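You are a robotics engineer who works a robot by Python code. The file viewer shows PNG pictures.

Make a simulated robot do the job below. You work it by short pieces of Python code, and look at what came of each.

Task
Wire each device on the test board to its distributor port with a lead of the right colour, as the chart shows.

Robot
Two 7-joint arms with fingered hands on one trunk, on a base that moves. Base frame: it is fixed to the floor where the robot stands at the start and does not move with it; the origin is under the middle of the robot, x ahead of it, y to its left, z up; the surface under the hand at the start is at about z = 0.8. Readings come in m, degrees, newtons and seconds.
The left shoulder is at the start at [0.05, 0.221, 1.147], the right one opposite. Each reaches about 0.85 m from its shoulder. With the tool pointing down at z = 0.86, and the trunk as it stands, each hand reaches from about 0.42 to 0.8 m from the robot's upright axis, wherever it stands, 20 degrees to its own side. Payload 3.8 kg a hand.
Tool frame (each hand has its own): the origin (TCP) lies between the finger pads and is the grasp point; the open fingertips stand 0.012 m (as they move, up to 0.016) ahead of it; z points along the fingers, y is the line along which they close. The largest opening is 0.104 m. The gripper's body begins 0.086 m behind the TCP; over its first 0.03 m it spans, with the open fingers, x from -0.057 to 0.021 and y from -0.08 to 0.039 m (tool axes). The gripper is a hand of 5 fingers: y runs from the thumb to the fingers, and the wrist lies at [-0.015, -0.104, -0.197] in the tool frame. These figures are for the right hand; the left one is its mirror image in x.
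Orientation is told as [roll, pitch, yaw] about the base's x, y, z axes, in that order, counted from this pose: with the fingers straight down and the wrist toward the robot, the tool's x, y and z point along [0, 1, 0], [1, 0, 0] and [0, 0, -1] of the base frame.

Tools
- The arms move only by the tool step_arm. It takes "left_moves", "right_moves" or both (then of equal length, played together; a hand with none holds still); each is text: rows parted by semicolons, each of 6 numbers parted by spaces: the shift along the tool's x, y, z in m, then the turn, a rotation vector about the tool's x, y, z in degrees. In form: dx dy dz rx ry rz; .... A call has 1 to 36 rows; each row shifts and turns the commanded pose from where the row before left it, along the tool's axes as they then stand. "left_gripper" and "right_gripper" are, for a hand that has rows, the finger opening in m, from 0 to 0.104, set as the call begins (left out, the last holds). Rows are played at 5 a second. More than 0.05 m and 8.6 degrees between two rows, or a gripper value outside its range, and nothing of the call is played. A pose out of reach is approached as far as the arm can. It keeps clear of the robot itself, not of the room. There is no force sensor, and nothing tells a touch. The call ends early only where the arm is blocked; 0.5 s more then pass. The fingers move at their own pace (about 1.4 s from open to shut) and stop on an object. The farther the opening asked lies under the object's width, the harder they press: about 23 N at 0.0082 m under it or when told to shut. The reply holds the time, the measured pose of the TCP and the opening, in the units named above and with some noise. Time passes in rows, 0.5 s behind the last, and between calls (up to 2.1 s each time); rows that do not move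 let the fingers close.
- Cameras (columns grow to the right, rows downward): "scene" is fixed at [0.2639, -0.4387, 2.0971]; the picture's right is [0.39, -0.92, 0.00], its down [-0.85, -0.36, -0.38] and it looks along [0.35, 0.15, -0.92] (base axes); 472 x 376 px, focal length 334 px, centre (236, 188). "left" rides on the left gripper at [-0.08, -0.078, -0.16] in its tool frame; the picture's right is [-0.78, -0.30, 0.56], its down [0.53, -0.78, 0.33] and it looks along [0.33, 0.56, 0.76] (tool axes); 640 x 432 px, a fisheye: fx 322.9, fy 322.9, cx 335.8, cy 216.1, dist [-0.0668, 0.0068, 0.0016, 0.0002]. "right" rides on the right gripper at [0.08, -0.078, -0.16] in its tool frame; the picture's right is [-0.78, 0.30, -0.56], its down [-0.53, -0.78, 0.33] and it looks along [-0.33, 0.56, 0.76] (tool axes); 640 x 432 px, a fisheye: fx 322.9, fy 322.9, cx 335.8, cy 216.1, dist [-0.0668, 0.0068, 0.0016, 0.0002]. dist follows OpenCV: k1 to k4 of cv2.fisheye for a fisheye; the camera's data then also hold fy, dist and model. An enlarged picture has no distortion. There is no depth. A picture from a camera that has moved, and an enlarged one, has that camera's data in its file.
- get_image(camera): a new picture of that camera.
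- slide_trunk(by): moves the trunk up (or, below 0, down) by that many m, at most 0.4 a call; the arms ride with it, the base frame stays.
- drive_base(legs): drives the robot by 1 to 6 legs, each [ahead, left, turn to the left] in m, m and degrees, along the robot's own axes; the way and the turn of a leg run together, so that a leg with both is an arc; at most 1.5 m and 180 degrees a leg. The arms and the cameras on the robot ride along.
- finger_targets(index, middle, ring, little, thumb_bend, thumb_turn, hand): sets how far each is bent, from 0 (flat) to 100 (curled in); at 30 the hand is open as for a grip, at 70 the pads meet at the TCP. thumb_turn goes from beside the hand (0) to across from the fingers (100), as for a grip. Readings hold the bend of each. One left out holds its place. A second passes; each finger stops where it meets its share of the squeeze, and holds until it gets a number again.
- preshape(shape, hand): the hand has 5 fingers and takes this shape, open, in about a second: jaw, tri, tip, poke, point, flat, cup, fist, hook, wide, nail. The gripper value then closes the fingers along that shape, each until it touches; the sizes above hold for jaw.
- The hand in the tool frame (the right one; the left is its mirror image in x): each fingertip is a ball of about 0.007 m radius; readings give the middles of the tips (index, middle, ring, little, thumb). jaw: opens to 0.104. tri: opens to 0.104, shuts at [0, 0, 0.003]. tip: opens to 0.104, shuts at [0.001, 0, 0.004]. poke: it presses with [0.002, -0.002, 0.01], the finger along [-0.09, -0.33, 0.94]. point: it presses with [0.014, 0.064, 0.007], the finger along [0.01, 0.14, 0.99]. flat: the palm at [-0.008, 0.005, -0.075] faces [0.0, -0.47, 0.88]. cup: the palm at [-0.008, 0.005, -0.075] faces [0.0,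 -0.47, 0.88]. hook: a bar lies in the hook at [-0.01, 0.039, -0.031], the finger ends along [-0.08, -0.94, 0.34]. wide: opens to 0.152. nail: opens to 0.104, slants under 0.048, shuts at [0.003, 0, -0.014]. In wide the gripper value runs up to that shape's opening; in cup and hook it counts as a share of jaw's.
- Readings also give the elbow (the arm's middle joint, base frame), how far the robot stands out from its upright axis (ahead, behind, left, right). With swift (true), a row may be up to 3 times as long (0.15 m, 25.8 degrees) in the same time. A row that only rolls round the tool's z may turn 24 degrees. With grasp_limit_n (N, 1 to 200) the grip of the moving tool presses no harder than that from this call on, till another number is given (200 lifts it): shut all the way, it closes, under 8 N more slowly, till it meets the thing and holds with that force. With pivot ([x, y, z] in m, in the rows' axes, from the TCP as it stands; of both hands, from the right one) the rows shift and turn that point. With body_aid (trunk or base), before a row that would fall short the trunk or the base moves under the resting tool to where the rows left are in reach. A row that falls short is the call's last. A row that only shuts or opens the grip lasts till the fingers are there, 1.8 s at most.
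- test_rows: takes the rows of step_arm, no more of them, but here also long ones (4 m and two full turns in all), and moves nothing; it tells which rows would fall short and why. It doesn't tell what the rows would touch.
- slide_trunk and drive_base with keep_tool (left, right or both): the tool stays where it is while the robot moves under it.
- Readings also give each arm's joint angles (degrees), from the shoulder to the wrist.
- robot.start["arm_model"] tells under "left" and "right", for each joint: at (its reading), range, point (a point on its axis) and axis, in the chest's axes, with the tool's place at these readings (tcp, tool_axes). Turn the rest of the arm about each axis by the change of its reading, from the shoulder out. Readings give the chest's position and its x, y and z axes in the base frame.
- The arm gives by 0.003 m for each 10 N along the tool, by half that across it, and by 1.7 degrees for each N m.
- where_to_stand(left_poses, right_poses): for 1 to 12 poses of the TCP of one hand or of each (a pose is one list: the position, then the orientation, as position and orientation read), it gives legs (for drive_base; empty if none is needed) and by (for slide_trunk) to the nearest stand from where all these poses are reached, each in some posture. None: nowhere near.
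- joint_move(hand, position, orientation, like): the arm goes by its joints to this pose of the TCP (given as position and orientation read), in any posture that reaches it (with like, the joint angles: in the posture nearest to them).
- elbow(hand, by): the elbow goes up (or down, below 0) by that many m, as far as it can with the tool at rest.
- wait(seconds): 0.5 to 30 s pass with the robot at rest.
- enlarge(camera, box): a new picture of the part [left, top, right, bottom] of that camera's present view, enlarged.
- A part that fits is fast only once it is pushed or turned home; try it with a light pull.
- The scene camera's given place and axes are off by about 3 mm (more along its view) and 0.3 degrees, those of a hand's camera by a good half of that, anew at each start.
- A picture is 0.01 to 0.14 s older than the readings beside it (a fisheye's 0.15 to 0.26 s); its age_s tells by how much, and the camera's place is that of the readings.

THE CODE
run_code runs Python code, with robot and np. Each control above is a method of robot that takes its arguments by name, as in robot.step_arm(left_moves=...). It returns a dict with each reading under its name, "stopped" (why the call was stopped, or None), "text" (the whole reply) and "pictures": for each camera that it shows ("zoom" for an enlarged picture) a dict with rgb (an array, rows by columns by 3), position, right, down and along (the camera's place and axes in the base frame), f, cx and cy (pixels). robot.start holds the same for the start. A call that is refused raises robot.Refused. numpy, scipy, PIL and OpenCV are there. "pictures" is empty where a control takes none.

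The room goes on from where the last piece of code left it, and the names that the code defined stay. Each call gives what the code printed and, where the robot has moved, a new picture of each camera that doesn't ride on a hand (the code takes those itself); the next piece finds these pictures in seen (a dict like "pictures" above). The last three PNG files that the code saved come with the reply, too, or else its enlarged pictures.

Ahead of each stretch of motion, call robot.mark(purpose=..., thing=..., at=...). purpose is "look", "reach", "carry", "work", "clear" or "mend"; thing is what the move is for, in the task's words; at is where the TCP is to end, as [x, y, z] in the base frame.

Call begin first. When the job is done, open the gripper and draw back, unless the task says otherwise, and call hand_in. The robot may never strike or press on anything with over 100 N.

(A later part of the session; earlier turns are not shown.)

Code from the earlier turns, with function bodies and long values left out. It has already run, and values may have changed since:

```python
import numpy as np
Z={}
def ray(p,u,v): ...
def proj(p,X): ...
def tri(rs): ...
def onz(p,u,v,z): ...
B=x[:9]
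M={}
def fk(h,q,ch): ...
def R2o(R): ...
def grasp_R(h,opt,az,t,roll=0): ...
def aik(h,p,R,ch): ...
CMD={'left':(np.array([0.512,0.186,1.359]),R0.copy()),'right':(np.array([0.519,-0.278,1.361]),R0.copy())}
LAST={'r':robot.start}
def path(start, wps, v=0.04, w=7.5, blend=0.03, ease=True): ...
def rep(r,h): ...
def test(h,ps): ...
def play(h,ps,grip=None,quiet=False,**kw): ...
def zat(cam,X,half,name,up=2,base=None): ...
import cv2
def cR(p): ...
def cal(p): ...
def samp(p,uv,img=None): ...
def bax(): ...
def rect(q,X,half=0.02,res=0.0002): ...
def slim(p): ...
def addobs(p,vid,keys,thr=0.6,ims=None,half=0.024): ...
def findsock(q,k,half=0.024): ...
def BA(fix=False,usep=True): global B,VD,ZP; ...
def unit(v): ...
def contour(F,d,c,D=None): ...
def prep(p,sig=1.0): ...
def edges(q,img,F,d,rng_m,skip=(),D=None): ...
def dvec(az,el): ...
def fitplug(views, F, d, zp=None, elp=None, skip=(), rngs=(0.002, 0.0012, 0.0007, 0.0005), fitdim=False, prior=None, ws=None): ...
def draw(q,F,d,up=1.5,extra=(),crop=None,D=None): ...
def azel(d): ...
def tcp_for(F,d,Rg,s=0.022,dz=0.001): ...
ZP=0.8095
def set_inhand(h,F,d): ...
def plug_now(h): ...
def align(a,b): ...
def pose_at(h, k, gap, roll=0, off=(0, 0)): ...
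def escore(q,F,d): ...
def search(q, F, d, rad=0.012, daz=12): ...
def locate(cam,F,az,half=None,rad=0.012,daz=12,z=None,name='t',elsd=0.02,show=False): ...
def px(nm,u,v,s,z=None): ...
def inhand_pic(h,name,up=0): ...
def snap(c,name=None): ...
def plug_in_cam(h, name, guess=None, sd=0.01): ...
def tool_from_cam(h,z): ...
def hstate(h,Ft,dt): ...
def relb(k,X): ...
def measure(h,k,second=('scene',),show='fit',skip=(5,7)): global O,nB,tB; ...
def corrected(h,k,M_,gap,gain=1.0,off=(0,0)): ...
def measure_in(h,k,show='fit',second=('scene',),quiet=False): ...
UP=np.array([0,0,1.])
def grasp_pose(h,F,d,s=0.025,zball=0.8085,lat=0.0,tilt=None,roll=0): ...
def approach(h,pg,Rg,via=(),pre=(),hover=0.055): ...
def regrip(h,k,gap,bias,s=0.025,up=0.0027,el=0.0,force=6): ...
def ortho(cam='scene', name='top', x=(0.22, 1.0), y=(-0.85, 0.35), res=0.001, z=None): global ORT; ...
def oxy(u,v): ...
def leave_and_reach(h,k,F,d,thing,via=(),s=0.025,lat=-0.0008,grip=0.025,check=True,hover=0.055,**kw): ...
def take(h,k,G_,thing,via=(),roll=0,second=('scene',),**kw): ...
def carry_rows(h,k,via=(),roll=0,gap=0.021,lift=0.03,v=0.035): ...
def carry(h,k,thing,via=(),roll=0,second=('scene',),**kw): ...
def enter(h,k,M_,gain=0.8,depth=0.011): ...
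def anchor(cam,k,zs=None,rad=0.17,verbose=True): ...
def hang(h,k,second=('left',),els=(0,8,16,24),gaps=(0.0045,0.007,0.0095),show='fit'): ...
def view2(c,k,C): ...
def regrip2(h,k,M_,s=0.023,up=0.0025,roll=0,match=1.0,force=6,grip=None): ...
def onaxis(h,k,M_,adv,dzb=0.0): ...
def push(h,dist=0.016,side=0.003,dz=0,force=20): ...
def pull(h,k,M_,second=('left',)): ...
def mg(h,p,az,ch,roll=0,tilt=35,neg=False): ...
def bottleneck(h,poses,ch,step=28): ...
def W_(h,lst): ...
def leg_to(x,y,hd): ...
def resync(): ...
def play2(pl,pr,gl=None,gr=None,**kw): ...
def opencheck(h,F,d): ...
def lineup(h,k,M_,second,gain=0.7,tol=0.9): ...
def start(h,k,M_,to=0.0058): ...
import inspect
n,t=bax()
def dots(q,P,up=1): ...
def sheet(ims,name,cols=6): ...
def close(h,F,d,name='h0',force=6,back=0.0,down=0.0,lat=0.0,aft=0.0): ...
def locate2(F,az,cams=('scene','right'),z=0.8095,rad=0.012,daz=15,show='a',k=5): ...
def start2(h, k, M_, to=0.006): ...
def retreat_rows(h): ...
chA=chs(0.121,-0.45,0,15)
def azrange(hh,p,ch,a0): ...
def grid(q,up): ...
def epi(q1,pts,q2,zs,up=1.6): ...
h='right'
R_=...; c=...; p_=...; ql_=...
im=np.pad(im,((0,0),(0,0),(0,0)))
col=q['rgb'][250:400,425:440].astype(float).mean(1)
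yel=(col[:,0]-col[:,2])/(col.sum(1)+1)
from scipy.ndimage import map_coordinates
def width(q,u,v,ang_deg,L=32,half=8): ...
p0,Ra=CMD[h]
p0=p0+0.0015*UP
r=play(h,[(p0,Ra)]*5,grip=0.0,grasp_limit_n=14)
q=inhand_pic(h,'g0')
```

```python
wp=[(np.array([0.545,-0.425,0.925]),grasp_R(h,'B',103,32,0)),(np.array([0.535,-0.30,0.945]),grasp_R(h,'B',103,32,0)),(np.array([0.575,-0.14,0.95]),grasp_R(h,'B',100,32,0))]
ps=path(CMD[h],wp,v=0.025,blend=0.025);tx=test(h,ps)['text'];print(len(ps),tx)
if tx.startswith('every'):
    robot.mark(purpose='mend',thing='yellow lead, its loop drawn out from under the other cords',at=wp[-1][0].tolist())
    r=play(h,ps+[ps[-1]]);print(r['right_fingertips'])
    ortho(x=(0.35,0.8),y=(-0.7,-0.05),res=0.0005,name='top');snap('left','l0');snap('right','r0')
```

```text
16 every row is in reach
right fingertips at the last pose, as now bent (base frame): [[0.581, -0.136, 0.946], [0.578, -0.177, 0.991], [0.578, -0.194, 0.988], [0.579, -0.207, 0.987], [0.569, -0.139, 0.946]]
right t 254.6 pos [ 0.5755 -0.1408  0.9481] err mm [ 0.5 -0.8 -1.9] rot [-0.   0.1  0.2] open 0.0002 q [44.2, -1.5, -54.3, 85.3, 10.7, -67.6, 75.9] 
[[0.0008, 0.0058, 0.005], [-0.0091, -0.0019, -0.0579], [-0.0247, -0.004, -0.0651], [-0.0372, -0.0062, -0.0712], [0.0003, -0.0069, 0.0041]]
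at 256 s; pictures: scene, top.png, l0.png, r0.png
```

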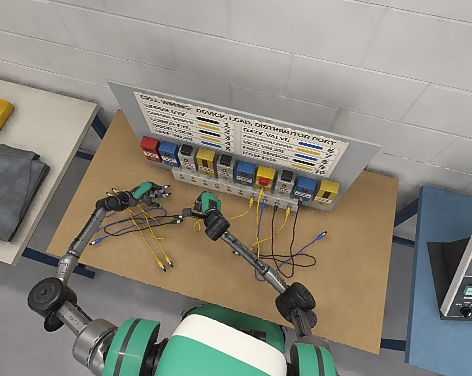

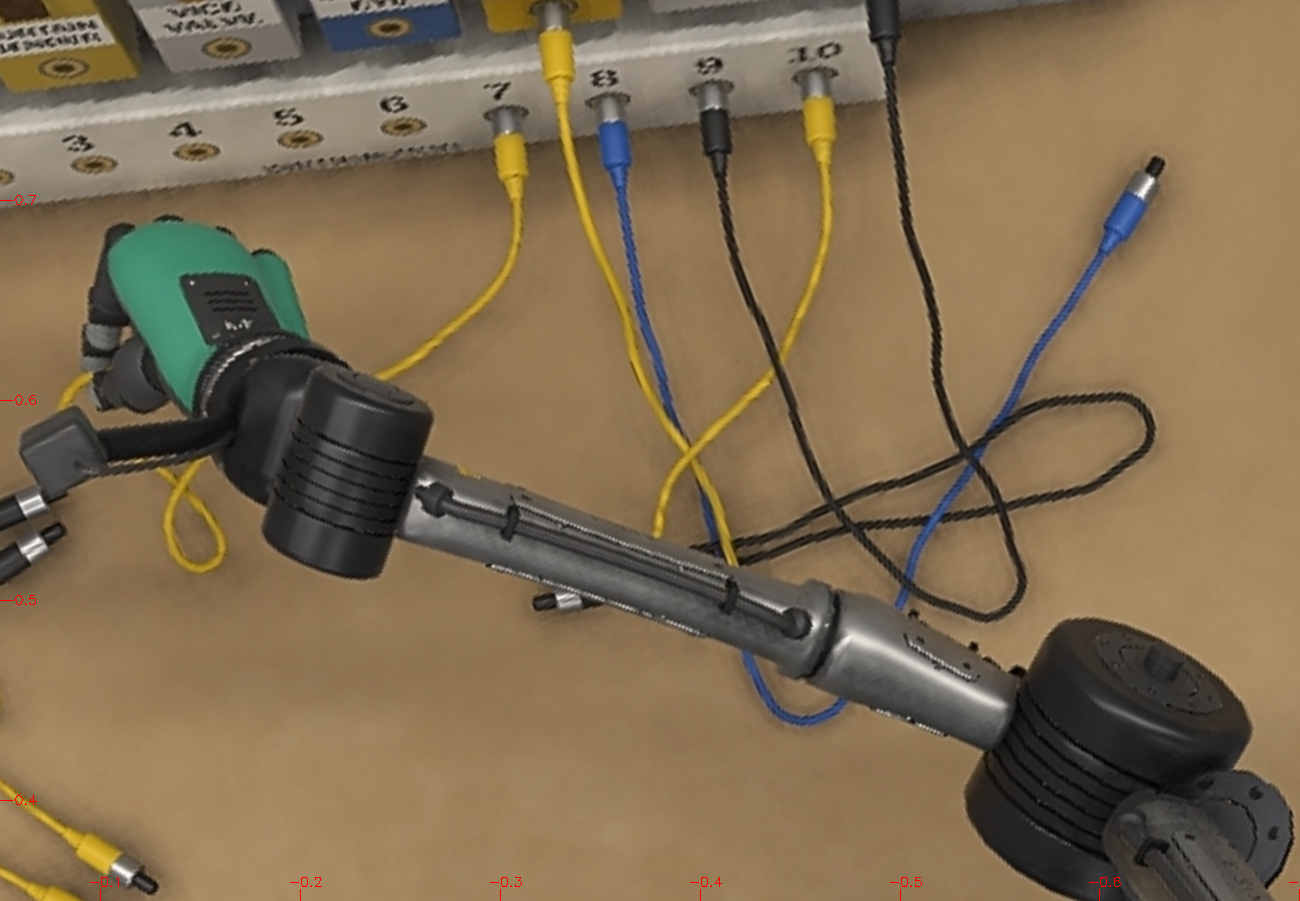

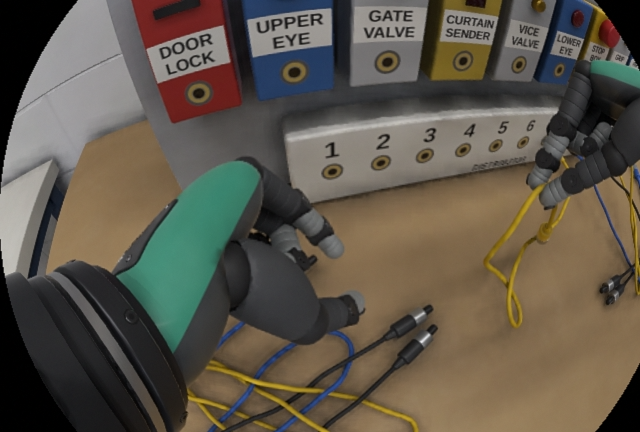

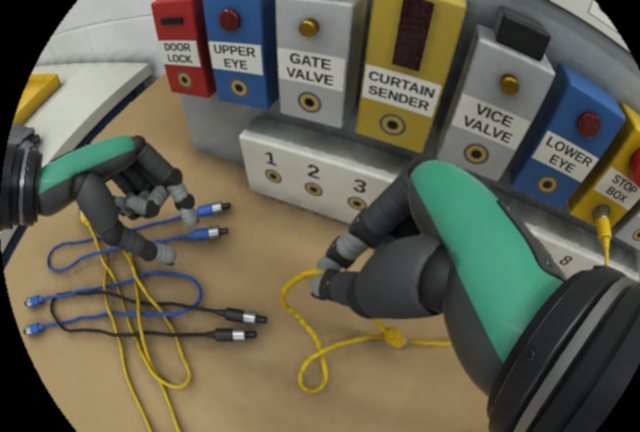

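```python
wp=[(np.array([0.545,-0.16,1.06]),grasp_R(h,'B',115,32,0)),(np.array([0.52,-0.21,1.15]),grasp_R(h,'B',135,32,0))]
ps=path(CMD[h],wp,v=0.025,blend=0.025);tx=test(h,ps)['text'];print(len(ps),tx)
if tx.startswith('every'):
    robot.mark(purpose='mend',thing='yellow lead, lifted to open its curl',at=wp[-1][0].tolist())
    r=play(h,ps+[ps[-1]]*2);print(r['right_fingertips'])
    z=zat('scene',np.array([0.6,-0.25,0.98]),55,'s1',1.8);snap('left','l0');snap('right','r0')
```

```text
10 every row is in reach
right fingertips at the last pose, as now bent (base frame): [[0.523, -0.204, 1.146], [0.547, -0.24, 1.195], [0.557, -0.253, 1.191], [0.566, -0.264, 1.19], [0.514, -0.214, 1.146]]
right t 258.2 pos [ 0.522  -0.2105  1.149 ] err mm [ 2.  -0.5 -1. ] rot [0.1 0.1 0.1] open 0.0002 q [66.2, 12.4, -46.3, 100.2, 61.8, -80.5, 48.5] 
[[0.0012, 0.0069, 0.005], [-0.0091, -0.0019, -0.0579], [-0.0247, -0.004, -0.0651], [-0.0372, -0.0062, -0.0712], [0.0, -0.0062, 0.0034]]
at 259 s; pictures: scene, s1.png, l0.png, r0.png
```

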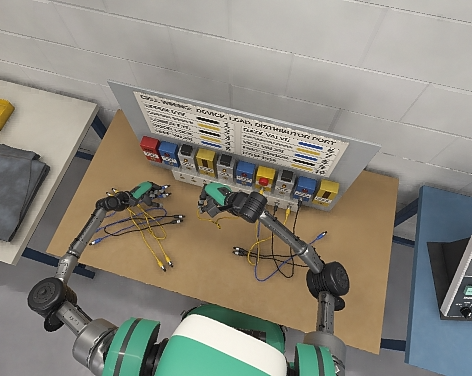

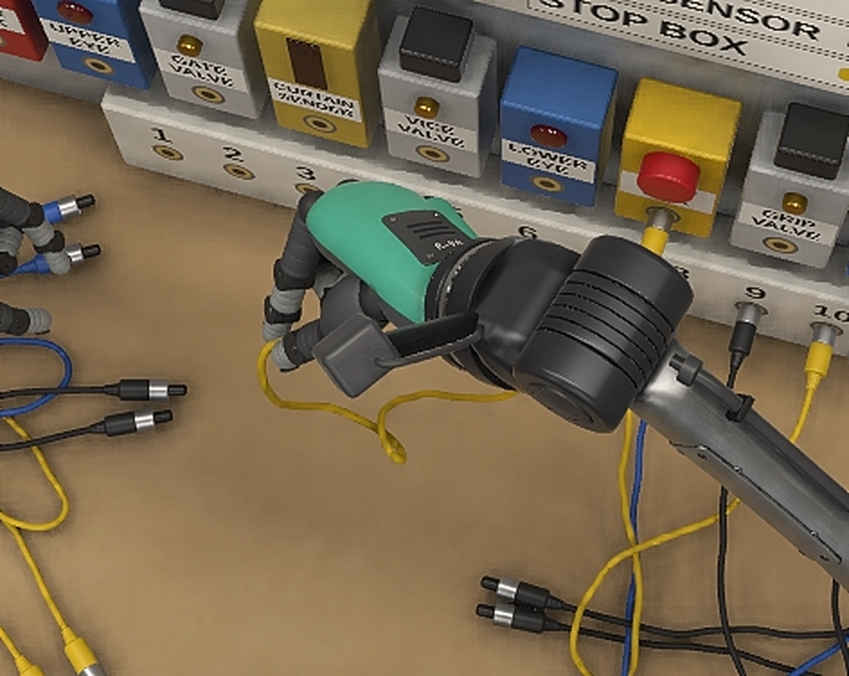

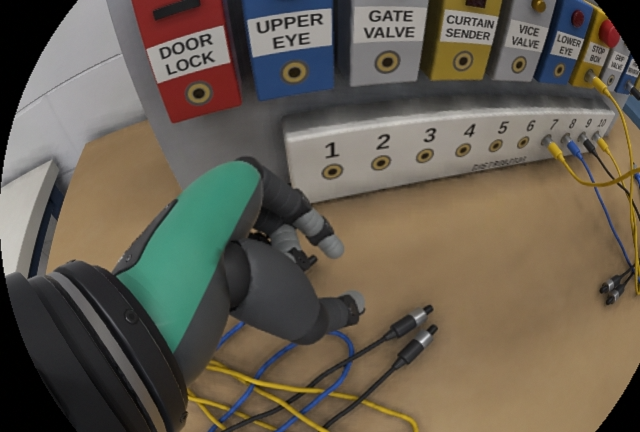

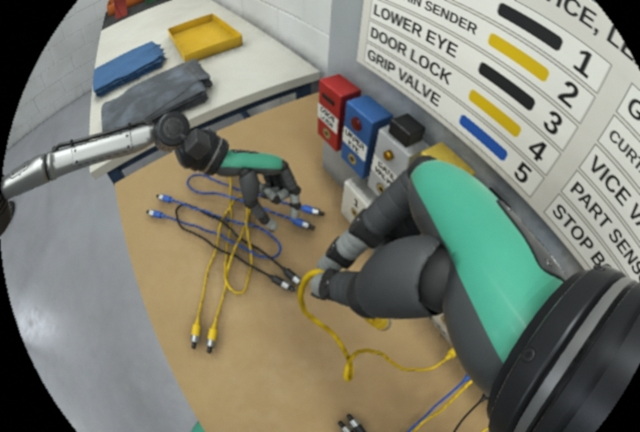

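```python
for tgt,az_ in(([0.495,-0.25,1.195],185),([0.495,-0.25,1.195],175),([0.50,-0.22,1.19],165)):
    wp=[(np.array(tgt),grasp_R(h,'B',az_,32,0))];ps=path(CMD[h],wp,v=0.012);tx=test(h,ps)['text'];print(len(ps),tx.split('\n')[0],np.linalg.norm(np.array(tgt)-[0.70,-0.307,0.852]))
    if tx.startswith('every'):break
if tx.startswith('every'):
    robot.mark(purpose='mend',thing='yellow lead, stretched to open its curl',at=wp[-1][0].tolist())
    r=play(h,ps+[ps[-1]]*2);print(r['right_fingertips'])
    z=zat('scene',np.array([0.6,-0.25,0.98]),55,'s1',1.8);snap('left','l0');snap('right','r0')
```

```text
8 every row is in reach 0.403637213348819
right t 261.0 pos [ 0.496  -0.2491  1.1947] err mm [ 1.   0.9 -0.3] rot [0.3 0.1 0.1] open 0.0002 q [80.5, 6.2, -46.8, 71.9, 101.9, -95.3, -2.8] 
[[0.0012, 0.0069, 0.005], [-0.0091, -0.0019, -0.0579], [-0.0247, -0.004, -0.0651], [-0.0372, -0.0062, -0.0712], [0.0002, -0.0072, 0.0043]]
at 262 s; pictures: scene, s1.png, l0.png, r0.png
```

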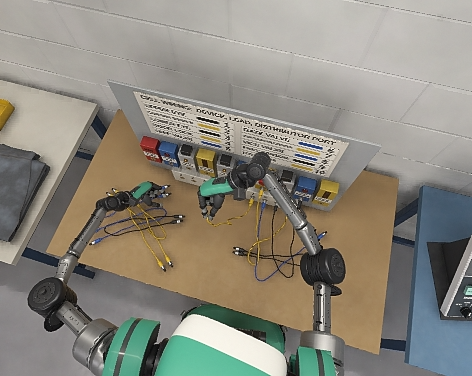

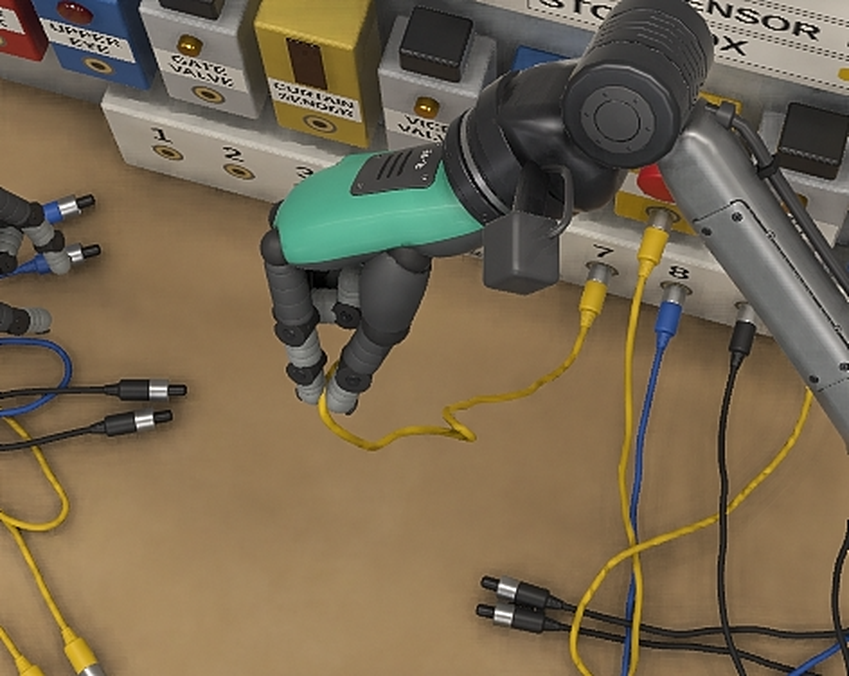

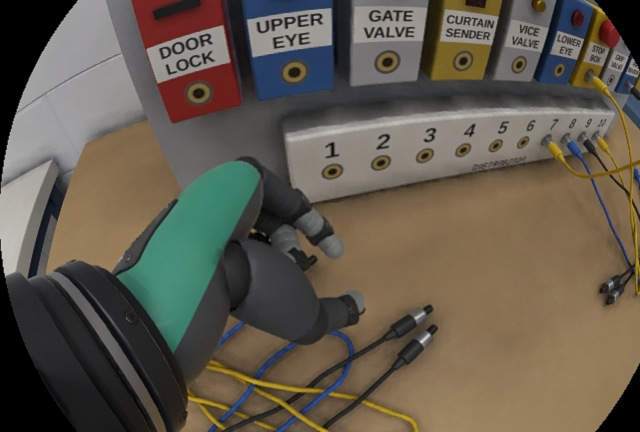

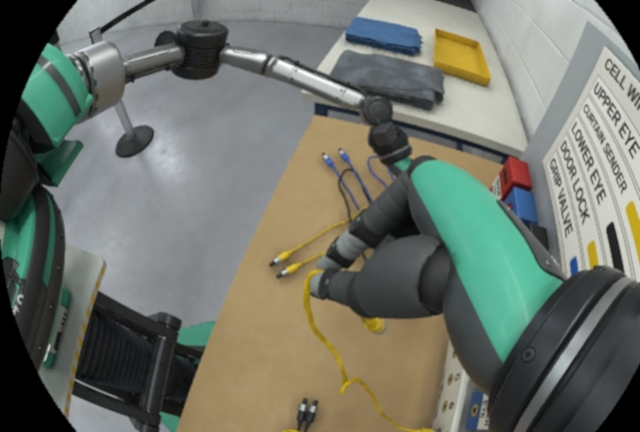

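```python
print(LAST['r']['right_elbow'] if 'right_elbow' in LAST['r'] else [k for k in LAST['r']])
wp=[(np.array([0.455,-0.42,1.12]),grasp_R(h,'B',183,32,0)),(np.array([0.475,-0.57,1.01]),grasp_R(h,'B',180,32,0)),(np.array([0.535,-0.655,0.935]),grasp_R(h,'B',178,32,0))]
ps=path(CMD[h],wp,v=0.035);tx=test(h,ps)['text'];print(len(ps),tx)
for p_,R_ in wp:
    Q,E=aik(h,p_,R_,chA);print(np.round(p_+R_@[-0.015,-0.104,-0.197],3),np.round(E.min(0),2),np.round(E.max(0),2))
```

```text
[0.4852, -0.5963, 1.1852]
16 every row is in reach
right fingertips at the last pose, as now bent (base frame): [[0.533, -0.648, 0.93], [0.575, -0.658, 0.979], [0.592, -0.661, 0.975], [0.605, -0.663, 0.974], [0.534, -0.662, 0.93]]
[ 0.577 -0.518  1.279] [ 0.41 -0.82  1.04] [ 0.45 -0.69  1.42]
[ 0.592 -0.674  1.169] [ 0.33 -0.9   1.02] [ 0.41 -0.5   1.41]
[ 0.648 -0.763  1.094] [ 0.33 -0.9   1.03] [ 0.48 -0.53  1.36]
at 262 s; pictures: scene
```

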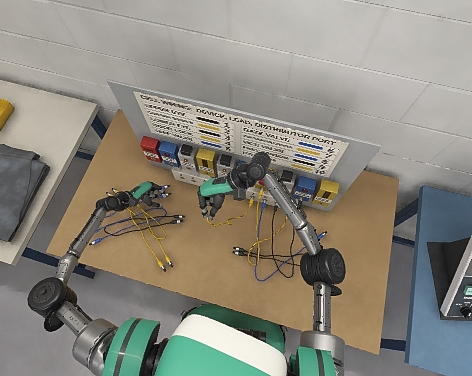

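```python
robot.mark(purpose='mend',thing='yellow plug, to the free table on the right',at=wp[-1][0].tolist())
r=play(h,ps+[ps[-1]]*3);print(r['right_fingertips'])
z=zat('scene',np.array([0.58,-0.55,0.88]),60,'s1',1.8);snap('right','r0')
```

```text
right t 265.7 pos [ 0.5342 -0.6533  0.9334] err mm [-0.8  1.7 -1.6] rot [ 0.2 -0.   0.3] open 0.0002 q [29.1, 66.8, -32.1, 91.3, 116.4, -91.1, -50.2] 
[[0.0012, 0.0069, 0.005], [-0.0091, -0.0019, -0.0579], [-0.0247, -0.004, -0.0651], [-0.0372, -0.0062, -0.0712], [0.0009, -0.006, 0.0041]]
at 266 s; pictures: scene, s1.png, r0.png
```

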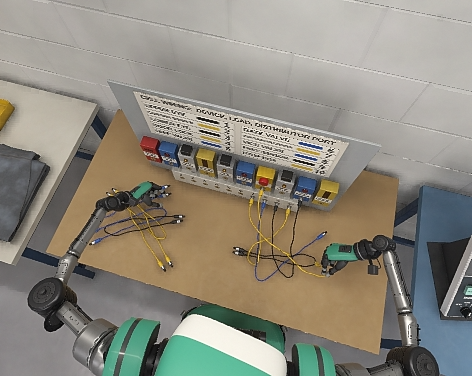

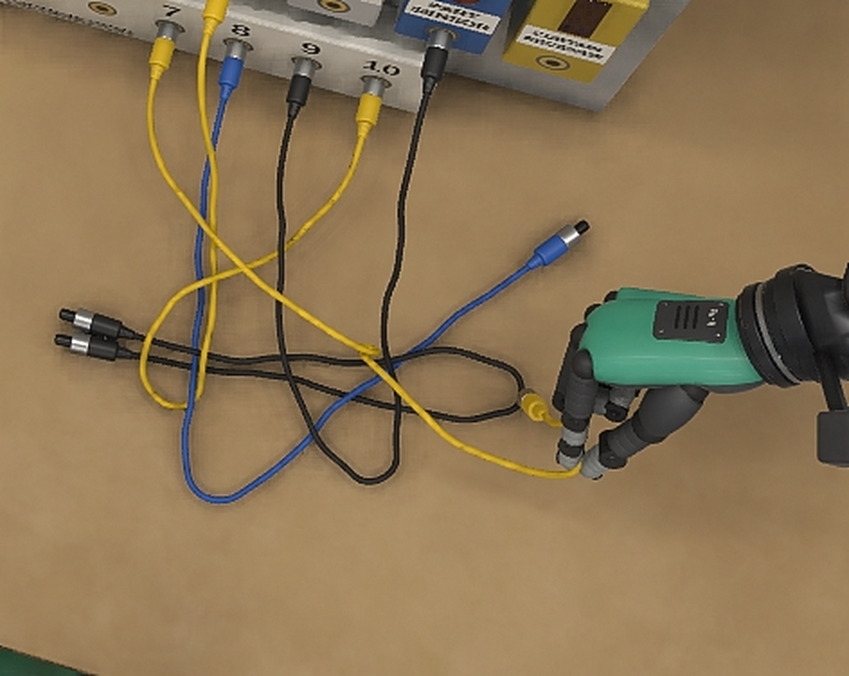

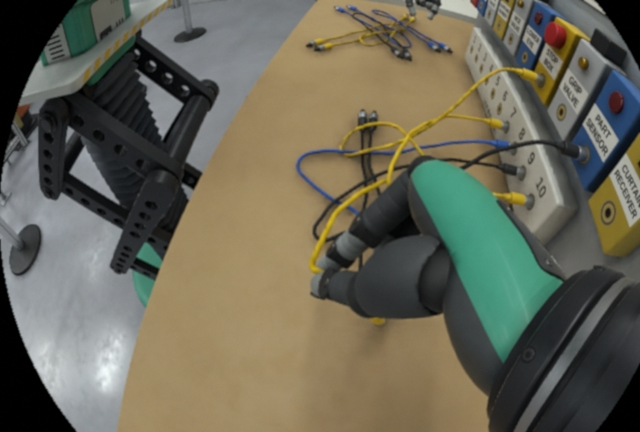

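```python
X,e=tri([ray(cal(Z['s1']),527/1.8,398/1.8),ray(cal(Z['r0']),378,321)]);print(X,e,X-CMD[h][0])
z=zat('right',X,30,'r1',1);z=zat('scene',X,12,'s2',1.5)
```

```text
[ 0.5846 -0.6287  0.8084] [np.float64(0.0023808189528850684), np.float64(0.002380818952884784)] [ 0.0496  0.0263 -0.1266]
at 267 s; pictures: r1.png, s2.png
```

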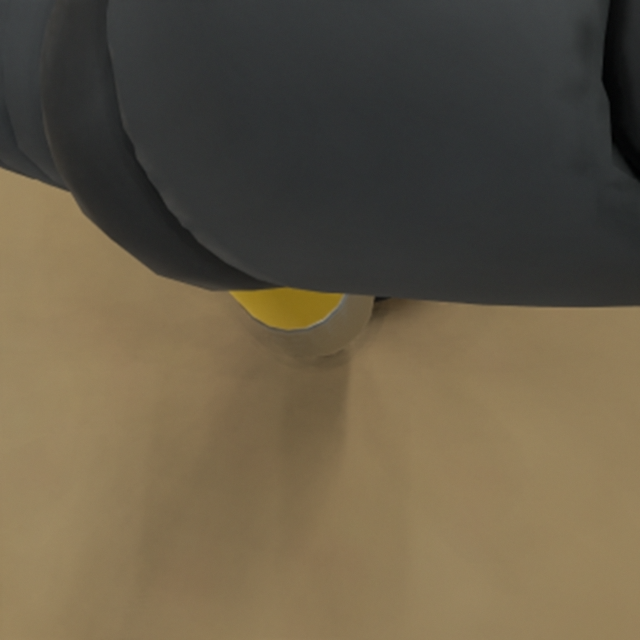

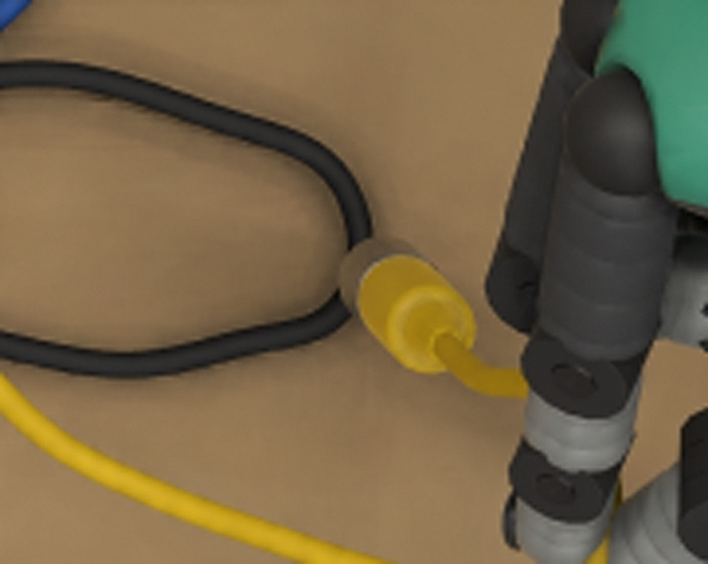

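```python
Rn=CMD[h][1]
wp=[(np.array([0.555,-0.66,0.955]),Rn),(np.array([0.612,-0.670,0.955]),Rn),(np.array([0.607,-0.670,0.922]),Rn),(np.array([0.565,-0.672,0.89]),Rn),(np.array([0.532,-0.672,0.845]),Rn)]
ps=path(CMD[h],wp,v=0.02,blend=0.012);tx=test(h,ps)['text'];print(len(ps),tx)
if tx.startswith('every'):
    robot.mark(purpose='mend',thing='yellow plug, laid on the free table',at=wp[-1][0].tolist())
    r=play(h,ps+[ps[-1]]*2);print(r['right_fingertips'])
    z=zat('scene',np.array([0.6,-0.6,0.84]),45,'s1',1.8);snap('right','r0')
```

```text
12 every row is in reach
right fingertips at the last pose, as now bent (base frame): [[0.53, -0.665, 0.84], [0.572, -0.675, 0.889], [0.589, -0.678, 0.885], [0.602, -0.68, 0.884], [0.531, -0.678, 0.84]]
right t 269.8 pos [ 0.5331 -0.6703  0.8433] err mm [ 1.1  1.7 -1.7] rot [ 0.1 -0.   0.3] open 0.0002 q [24.2, 60.0, -33.4, 80.1, 109.9, -89.0, -61.1] 
[[0.0012, 0.0069, 0.005], [-0.0091, -0.0019, -0.0579], [-0.0247, -0.004, -0.0651], [-0.0372, -0.0062, -0.0712], [0.0009, -0.006, 0.0041]]
at 271 s; pictures: scene, s1.png, r0.png
```

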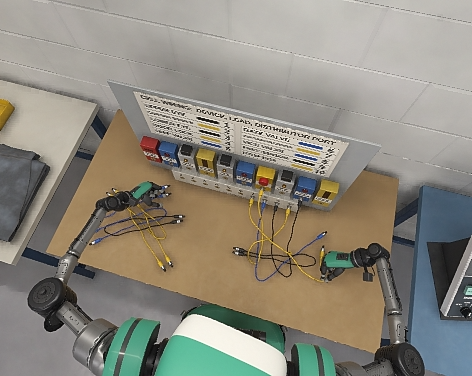

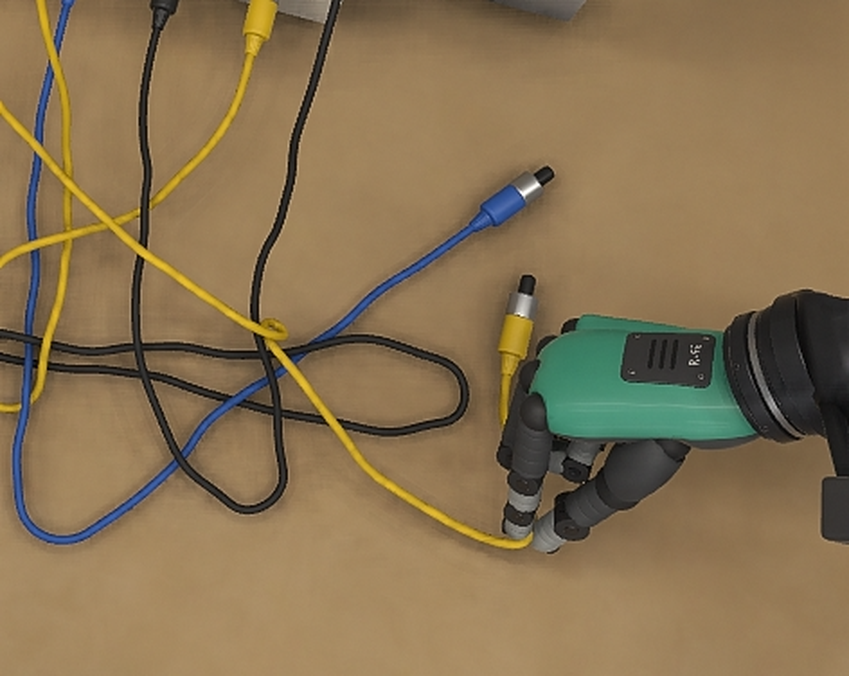

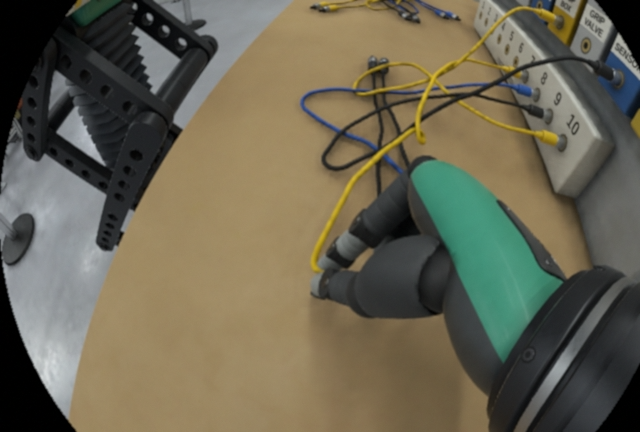

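```python
p0,Ra=CMD[h]
wp=[(p0+[0.0,0.0,0.035],Ra),(np.array([0.55,-0.68,0.91]),grasp_R(h,'B',120,32,0)),(np.array([0.57,-0.69,0.90]),grasp_R(h,'B',70,32,0))]
ps=[(p0,Ra)]*2+path(CMD[h],wp,v=0.035,w=8,blend=0.015);tx=test(h,ps)['text'];print(len(ps),tx)
if tx.startswith('every'):
    robot.mark(purpose='clear',thing='cord of the yellow lead',at=wp[-1][0].tolist())
    r=play(h,ps+[ps[-1]],grip=0.023)
    z=zat('scene',np.array([0.6,-0.6,0.84]),45,'s1',1.8);snap('right','r0')
```

```text
18 every row is in reach
right fingertips at the last pose, as now bent (base frame): [[0.579, -0.689, 0.895], [0.556, -0.726, 0.944], [0.549, -0.741, 0.94], [0.542, -0.753, 0.939], [0.567, -0.686, 0.895]]
right t 277.8 pos [ 0.5704 -0.6898  0.8987] err mm [ 0.4  0.2 -1.3] rot [0.  0.1 0.1] open 0.0242 q [1.0, 110.2, -46.4, 132.2, 164.1, 30.0, -16.2]
at 278 s; pictures: scene, s1.png, r0.png
```

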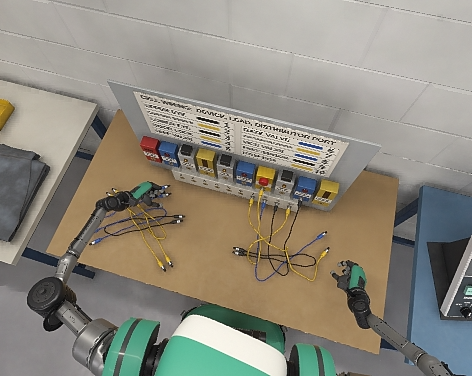

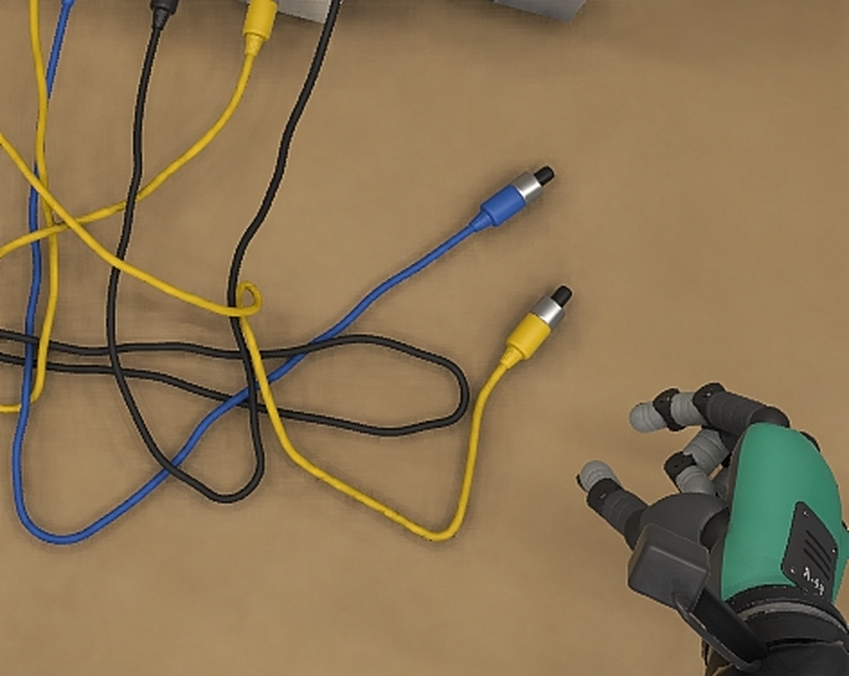

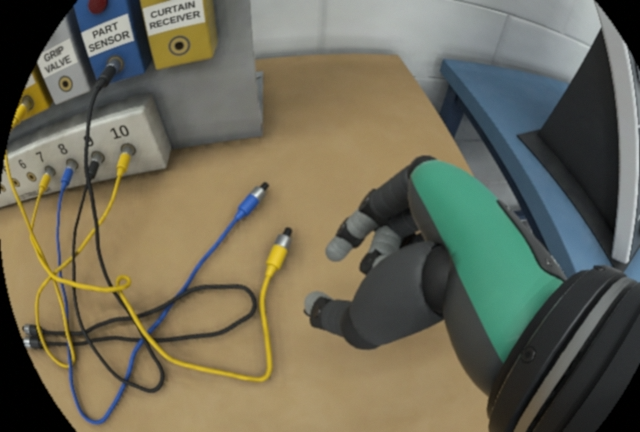

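```python
Fg=onz(cal(Z['s1']),555/1.8,302/1.8,ZP);F,d=locate2(Fg,-8,('scene','right'),k='RECV')
Fc=np.r_[F[:2]-[0.0025,0.001],ZP];dc=dvec(np.arctan2(d[1],d[0]),0)
pg,Rg=grasp_pose(h,Fc,dc,s=0.0245,lat=-0.0005,zball=0.8062,tilt=32)
ps=approach(h,pg,Rg,hover=0.05);print(len(ps),test(h,ps)['text'])
pe,Re=pose_at(h,'RECV',0.021);ps2=path((pg,Rg),[(pg+0.05*UP,Rg),(pe-0.035*n,Re),(pe+0.02*n,Re)]);print(test(h,ps+ps2)['text'])
print(M[h]['rng']);Q,E=aik(h,pg+0.05*UP,Rg,chA);r_=M[h]['rng'];m=np.minimum(Q-r_[:,0],r_[:,1]-Q).min(1)
for i in np.argsort(-m)[:40:4]:print(np.round(Q[i]),round(m[i]),np.round(E[i],2))
```

```text
scene F [ 0.6509 -0.6521  0.8095] [-19.8   1.3] ql 0.85
right anchor ['RECV'] [2.1 1.9 0.9] [ 0.01 -0.03  0.  ] cost 0.0
F [ 0.6512 -0.6523  0.8087] [-19.9   1. ] ql 0.68
17 right hand would fall short: row 3, 4, 5, 6, 7, 8, 9, 10, 11, 12, 13 (row 3: joint 2, 5 at its end (1 is at the shoulder); short by 0.005 m and 5.0 degrees; another posture of the arm reaches the last pose; with body_aid the robot looks for a place from which the rows are in reach)
right fingertips at the last pose, as now bent (base frame): [[0.621, -0.661, 0.804], [0.597, -0.629, 0.843], [0.58, -0.62, 0.841], [0.568, -0.615, 0.841], [0.634, -0.625, 0.805]]
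right hand would fall short: row 3, 4, 5, 6, 7, 8, 9, 10, 11, 12, 13, 21, 22, 23 (row 3: joint 2, 5 at its end (1 is at the shoulder); short by 0.005 m and 5.0 degrees; another posture of the arm reaches the last pose; with body_aid the robot looks for a place from which the rows are in reach)
right fingertips at the last pose, as now bent (base frame): [[0.739, -0.578, 0.964], [0.702, -0.56, 1.002], [0.683, -0.559, 0.999], [0.67, -0.559, 0.999], [0.734, -0.54, 0.965]]
[[ -66.  170.]
 [ -23.  147.]
 [-147.  147.]
 [   2.  144.]
 [-164.  164.]
 [-115.  115.]
 [-172.  172.]]
[  95.   39. -129.  103.   64.  -97. -153.] 18 [ 0.48 -0.76  1.22]
[  98.   37. -133.  103.   67.  -94. -152.] 14 [ 0.48 -0.75  1.23]
[  8.  -8.  -4. 103. 123. 103. -56.] 12 [ 0.24 -0.6   0.95]
[  84.   45. -115.  103.   55. -105. -158.] 10 [ 0.47 -0.78  1.18]
[   8.   -5.   -6.  103.  -54. -105.  126.] 10 [ 0.25 -0.62  0.94]
[  80.   46. -109.  103.   52. -107. -160.] 8 [ 0.46 -0.78  1.17]
[ 104.   32. -141.  103.   72.  -89. -150.] 6 [ 0.49 -0.73  1.26]
[  8. -18.   3. 103. 114.  95. -60.] 5 [ 0.23 -0.56  0.96]
[  70.   47.  -98.  103. -135.  111.   16.] 4 [ 0.45 -0.79  1.14]
[ 106.   30. -145.  103.   75.  -86. -149.] 2 [ 0.49 -0.71  1.27]
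at 278 s; pictures: scene, a.png
```

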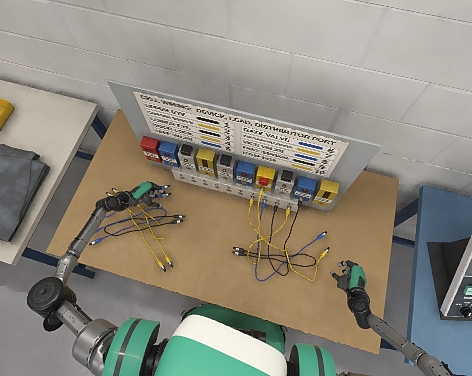

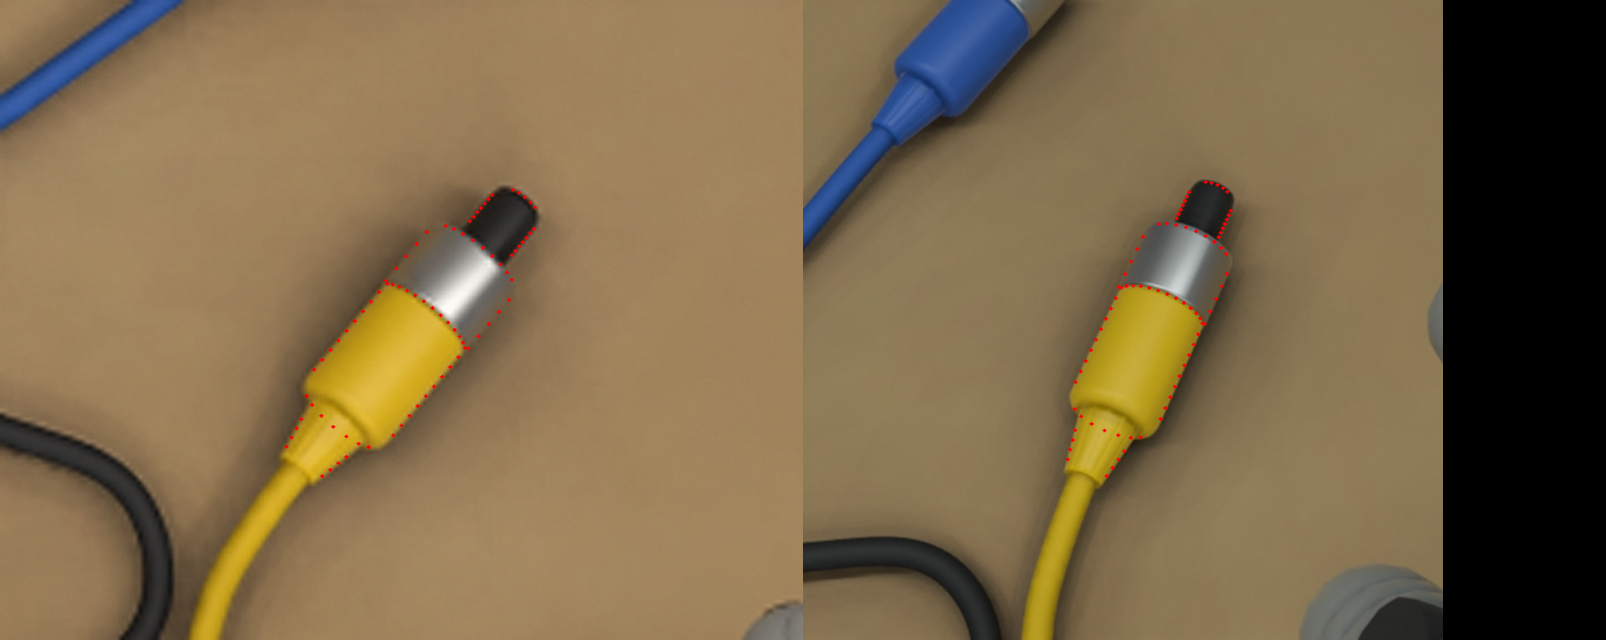

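```python
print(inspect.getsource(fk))
q0=np.array(LAST['r']['right_joints'] if 'right_joints' in LAST['r'] else [v for k,v in LAST['r'].items() if k.startswith('right') and 'joint' in k and len(v)==7][0]);print(q0)
def sweep(hh,q0,q1,ch,N=12):
    sg=1 if hh=='right' else -1;pts=np.array([[0,0,0.01],[0.08,-0.078,-0.16],[-0.058,0.04,-0.04],[0.02,0.06,-0.05],[-0.015,-0.104,-0.197],[0,-0.06,-0.03]])*[sg,1,1]
    for s_ in np.linspace(0,1,N):
        o=fk(hh,q0+(q1-q0)*s_,ch);p_,R_=o[0],o[1];P=p_+pts@R_.T
        print('%.2f'%s_,np.round(p_,3),'minz %.3f'%P[:,2].min(),'max n %.3f'%((P-np.r_[B[:2],0])@n).max(),'min y %.2f'%P[:,1].min())
for tgt,az_ in(([0.60,-0.66,0.96],0),([0.57,-0.68,0.98],15)):
    Rt=grasp_R(h,'B',az_,32,0);Q,E=aik(h,np.array(tgt),Rt,chA);m=np.minimum(Q-r_[:,0],r_[:,1]-Q).min(1);ok=(Q[:,5]<0)&(Q[:,0]<45)&(E[:,2]>0.94);i=np.argmax(np.where(ok,m,-9));print(tgt,np.round(Q[i]),m[i]);sweep(h,q0,Q[i],chA)
```

```text
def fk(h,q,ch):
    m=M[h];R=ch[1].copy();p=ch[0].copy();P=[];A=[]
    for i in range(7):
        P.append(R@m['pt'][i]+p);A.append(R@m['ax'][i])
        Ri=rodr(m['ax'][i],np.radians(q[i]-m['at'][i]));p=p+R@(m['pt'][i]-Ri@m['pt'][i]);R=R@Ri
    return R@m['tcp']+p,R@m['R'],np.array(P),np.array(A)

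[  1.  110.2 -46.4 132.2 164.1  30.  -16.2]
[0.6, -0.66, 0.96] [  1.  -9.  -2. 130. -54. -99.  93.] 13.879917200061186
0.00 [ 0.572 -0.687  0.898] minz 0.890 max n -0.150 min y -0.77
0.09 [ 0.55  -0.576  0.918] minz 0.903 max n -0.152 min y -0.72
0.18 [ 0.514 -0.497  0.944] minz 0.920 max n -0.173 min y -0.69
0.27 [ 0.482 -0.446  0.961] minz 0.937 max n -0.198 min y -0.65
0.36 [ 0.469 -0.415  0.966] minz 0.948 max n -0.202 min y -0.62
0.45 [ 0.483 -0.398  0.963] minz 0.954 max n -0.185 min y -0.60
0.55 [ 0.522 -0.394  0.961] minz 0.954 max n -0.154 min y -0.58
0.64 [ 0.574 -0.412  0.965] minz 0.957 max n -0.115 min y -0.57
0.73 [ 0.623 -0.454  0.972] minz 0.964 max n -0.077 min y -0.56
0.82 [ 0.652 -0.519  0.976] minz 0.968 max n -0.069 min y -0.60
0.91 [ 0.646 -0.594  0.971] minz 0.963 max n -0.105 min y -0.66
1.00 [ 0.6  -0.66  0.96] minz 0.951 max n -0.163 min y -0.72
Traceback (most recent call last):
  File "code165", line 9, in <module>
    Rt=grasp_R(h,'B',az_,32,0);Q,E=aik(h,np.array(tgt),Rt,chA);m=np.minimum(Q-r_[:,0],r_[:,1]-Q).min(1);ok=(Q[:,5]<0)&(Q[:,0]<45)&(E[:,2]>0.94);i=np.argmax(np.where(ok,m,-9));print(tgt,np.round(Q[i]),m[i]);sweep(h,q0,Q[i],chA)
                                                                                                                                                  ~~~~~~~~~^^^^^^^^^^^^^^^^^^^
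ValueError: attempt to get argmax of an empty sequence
at 278 s; pictures: none, as the robot has not moved
```

```python
def sweepstat(hh,q0,q1,ch,N=25):
    sg=1 if hh=='right' else -1;pts=np.array([[0,0,0.01],[0.08,-0.078,-0.16],[-0.058,0.04,-0.04],[0.02,0.06,-0.05],[-0.015,-0.104,-0.197],[0,-0.06,-0.03]])*[sg,1,1]
    T=[];P=[]
    for s_ in np.linspace(0,1,N):
        o=fk(hh,q0+(q1-q0)*s_,ch);T.append(o[0]);P.append(o[0]+pts@o[1].T)
    T=np.array(T);P=np.concatenate(P);return np.linalg.norm(np.diff(T,axis=0),axis=1).sum(),P[:,2].min(),((P-np.r_[B[:2],0])@n).max(),P[:,1].min()
out=[]
for tgt in([0.60,-0.67,0.93],[0.62,-0.66,0.92],[0.60,-0.70,0.95]):
  for az_ in(-10,10,30,50):
    Rt=grasp_R(h,'B',az_,32,0);Q,E=aik(h,np.array(tgt),Rt,chA)
    if not len(Q):continue
    m=np.minimum(Q-r_[:,0],r_[:,1]-Q).min(1);ok=np.where((Q[:,5]<0)&(Q[:,0]<45)&(E[:,2]>0.94)&(m>10))[0]
    if len(ok):
        b=min([(sweepstat(h,q0,Q[i],chA),i) for i in ok[::2]]);print(tgt,az_,np.round(b[0],3),np.round(Q[b[1]]))
```

```text
[0.6, -0.67, 0.93] -10 [ 0.68   0.89  -0.062 -0.767] [   2.   -6.   -3.  123.  -55. -104.  105.]
[0.6, -0.67, 0.93] 10 [ 0.617  0.88  -0.118 -0.767] [  -5.   23.   -7.  132.  -25. -104.  111.]
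[0.62, -0.66, 0.92] -10 [ 0.652  0.89  -0.044 -0.767] [   5.   -6.   -3.  118.  -55. -102.  107.]
[0.62, -0.66, 0.92] 10 [ 0.585  0.865 -0.106 -0.767] [  -0.   26.  -11.  127.  -22. -104.  115.]
[0.62, -0.66, 0.92] 30 [ 0.473  0.844 -0.133 -0.767] [ 31.  78. -56. 133.  15. -84. 148.]
[0.62, -0.66, 0.92] 50 [ 0.375  0.863 -0.114 -0.767] [ 37.  91. -66. 133.  14. -58. 139.]
[0.6, -0.7, 0.95] -10 [ 0.302  0.869 -0.15  -0.771] [ -50.  133.   25.  127.   65.  -89. -158.]
at 278 s; pictures: none, as the robot has not moved
```

```python
sweep(h,q0,np.array([0,26,-11,127,-22,-104,115.]),chA)
for tgt,az_ in(([0.625,-0.67,0.94],15),([0.63,-0.68,0.94],20)):
    Rt=grasp_R(h,'B',az_,32,0);Q,E=aik(h,np.array(tgt),Rt,chA);m=np.minimum(Q-r_[:,0],r_[:,1]-Q).min(1);ok=np.where((Q[:,5]<0)&(Q[:,0]<45)&(E[:,2]>0.94)&(m>8))[0]
    for i in ok[::3]:print(tgt,np.round(Q[i]),np.round(sweepstat(h,q0,Q[i],chA),3))
```

```text
0.00 [ 0.572 -0.687  0.898] minz 0.890 max n -0.150 min y -0.77
0.09 [ 0.55  -0.596  0.913] minz 0.897 max n -0.153 min y -0.74
0.18 [ 0.515 -0.531  0.927] minz 0.899 max n -0.172 min y -0.71
0.27 [ 0.479 -0.491  0.932] minz 0.899 max n -0.197 min y -0.69
0.36 [ 0.456 -0.471  0.925] minz 0.892 max n -0.214 min y -0.66
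0.45 [ 0.454 -0.464  0.909] minz 0.880 max n -0.215 min y -0.64
0.55 [ 0.473 -0.466  0.891] minz 0.870 max n -0.197 min y -0.62
0.64 [ 0.51  -0.479  0.878] minz 0.868 max n -0.163 min y -0.61
0.73 [ 0.556 -0.505  0.876] minz 0.867 max n -0.127 min y -0.60
0.82 [ 0.599 -0.546  0.885] minz 0.876 max n -0.104 min y -0.63
0.91 [ 0.624 -0.601  0.903] minz 0.894 max n -0.111 min y -0.67
1.00 [ 0.623 -0.662  0.924] minz 0.915 max n -0.140 min y -0.72
[0.625, -0.67, 0.94] [  37.   71.  -57.  130.   20. -101.  154.] [ 0.51   0.848 -0.139 -0.767]
[0.625, -0.67, 0.94] [  16.   63.  -33.  130.   11. -103.  144.] [ 0.528  0.85  -0.139 -0.767]
[0.625, -0.67, 0.94] [   6.   53.  -21.  130.    3. -105.  133.] [ 0.546  0.855 -0.132 -0.767]
[0.625, -0.67, 0.94] [   1.   42.  -13.  130.   -6. -104.  123.] [ 0.564  0.865 -0.119 -0.767]
[0.625, -0.67, 0.94] [  -1.   31.   -8.  130.  -15. -102.  112.] [ 0.586  0.882 -0.106 -0.767]
[0.625, -0.67, 0.94] [ -2.  20.  -4. 130. -23. -99. 102.] [ 0.613  0.89  -0.091 -0.767]
[0.625, -0.67, 0.94] [ -3.   9.   0. 130. -30. -95.  93.] [ 0.648  0.89  -0.077 -0.767]
[0.625, -0.67, 0.94] [ -1. -14.   8. 130. -42. -82.  76.] [ 0.743  0.89  -0.054 -0.767]
[0.63, -0.68, 0.94] [ 40.  77. -61. 131.  21. -92. 152.] [ 0.487  0.854 -0.135 -0.767]
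[0.63, -0.68, 0.94] [ 12.  69. -30. 131.  14. -96. 142.] [ 0.511  0.856 -0.135 -0.767]
[0.63, -0.68, 0.94] [  2.  59. -17. 131.   7. -97. 132.] [ 0.534  0.86  -0.128 -0.767]
[0.63, -0.68, 0.94] [ -2.  47. -10. 131.  -1. -98. 122.] [ 0.554  0.87  -0.118 -0.767]
[0.63, -0.68, 0.94] [ -4.  36.  -5. 131.  -8. -97. 111.] [ 0.577  0.887 -0.105 -0.767]
[0.63, -0.68, 0.94] [ -5.  25.  -0. 131. -15. -95. 101.] [ 0.604  0.89  -0.093 -0.767]
[0.63, -0.68, 0.94] [ -5.  13.   3. 131. -22. -92.  91.] [ 0.638  0.89  -0.079 -0.767]
[0.63, -0.68, 0.94] [ -2.  -9.  11. 131. -33. -82.  73.] [ 0.732  0.89  -0.055 -0.767]
at 278 s; pictures: none, as the robot has not moved
```

```python
tgt=np.array([0.635,-0.68,0.975]);Rt=grasp_R(h,'B',20,32,0);Q,E=aik(h,tgt,Rt,chA);m=np.minimum(Q-r_[:,0],r_[:,1]-Q).min(1);ok=np.where((Q[:,5]<0)&(Q[:,0]<45)&(E[:,2]>0.94)&(m>8))[0]
i=ok[np.argmin(np.abs(Q[ok,1]-42)+0.3*np.abs(Q[ok,0]))];print(np.round(Q[i]),m[i]);sweep(h,q0,Q[i],chA,9);ss=sweepstat(h,q0,Q[i],chA)
if ss[1]>0.885 and ss[2]<-0.095:
    robot.mark(purpose='reach',thing='free plug of the yellow lead in port 7',at=pg.tolist())
    r=robot.joint_move(hand=h,position=tgt.tolist(),orientation=list(map(float,R2o(Rt))),like=np.round(Q[i],1).tolist());LAST['r']=r;CMD[h]=(tgt,Rt);rep(r,h);print(r['stopped'])
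    ps=approach(h,pg,Rg,hover=0.05);print(len(ps),test(h,ps)['text'])
```

```text
[   1.   40.   -5.  133.   -3. -103.  112.] 11.01727856395371
0.00 [ 0.572 -0.687  0.898] minz 0.890 max n -0.150 min y -0.77
0.12 [ 0.541 -0.572  0.926] minz 0.905 max n -0.156 min y -0.73
0.25 [ 0.492 -0.504  0.947] minz 0.914 max n -0.187 min y -0.69
0.38 [ 0.457 -0.477  0.947] minz 0.913 max n -0.213 min y -0.67
0.50 [ 0.457 -0.476  0.931] minz 0.904 max n -0.212 min y -0.65
0.62 [ 0.496 -0.493  0.916] minz 0.902 max n -0.177 min y -0.63
0.75 [ 0.557 -0.53   0.917] minz 0.909 max n -0.128 min y -0.62
0.88 [ 0.613 -0.594  0.94 ] minz 0.931 max n -0.102 min y -0.67
1.00 [ 0.635 -0.68   0.975] minz 0.967 max n -0.130 min y -0.74
right t 281.9 pos [ 0.6344 -0.6804  0.9755] err mm [-0.6 -0.4  0.5] rot [ 0.1 -0.1 -0.1] open 0.0237 q [0.8, 37.8, -4.1, 132.9, -4.7, -102.7, 109.7] 
None
11 every row is in reach
right fingertips at the last pose, as now bent (base frame): [[0.62, -0.662, 0.806], [0.595, -0.629, 0.845], [0.579, -0.62, 0.843], [0.567, -0.615, 0.843], [0.632, -0.626, 0.807]]
at 282 s; pictures: scene
```

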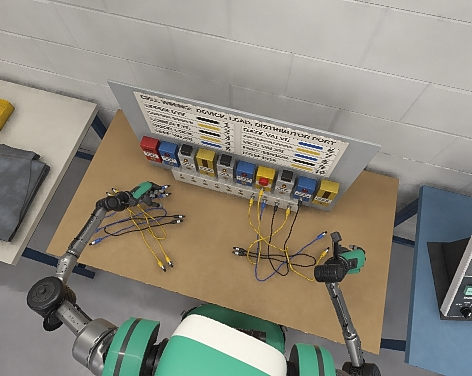

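```python
F,d=locate2(F,-20,('scene','right'),k='RECV')
Fc=np.r_[F[:2]-[0.0025,0.001],ZP];dc=dvec(np.arctan2(d[1],d[0]),0)
G_=leave_and_reach(h,None,Fc,dc,'free plug of the yellow lead in port 7',s=0.0235,lat=-0.0005,grip=None,zball=0.8060,hover=0.05,tilt=32)
```

```text
scene F [ 0.6509 -0.6521  0.8096] [-19.8   1.3] ql 0.88
right anchor ['RECV'] [1.5 2.2 0.5] [0.02 0.03 0.04] cost 0.1
F [ 0.6495 -0.6512  0.8142] [-20.2   0.3] ql 0.71
11 every row is in reach
right t 284.5 pos [ 0.6224 -0.642   0.8119] err mm [-0.9  1.   2.9] rot [-0.1 -0.2  0.3] open 0.0247 q [9.6, 8.9, -17.0, 96.1, -37.6, -109.2, 141.4] 
open: s 24.3 up 2.4 lat -0.5 | pitch 1.9 yaw 0.8 | F(d,u,y) [26.2  0.3 -0.1] ql 0.80
at 285 s; pictures: scene, a.png, g.png
```

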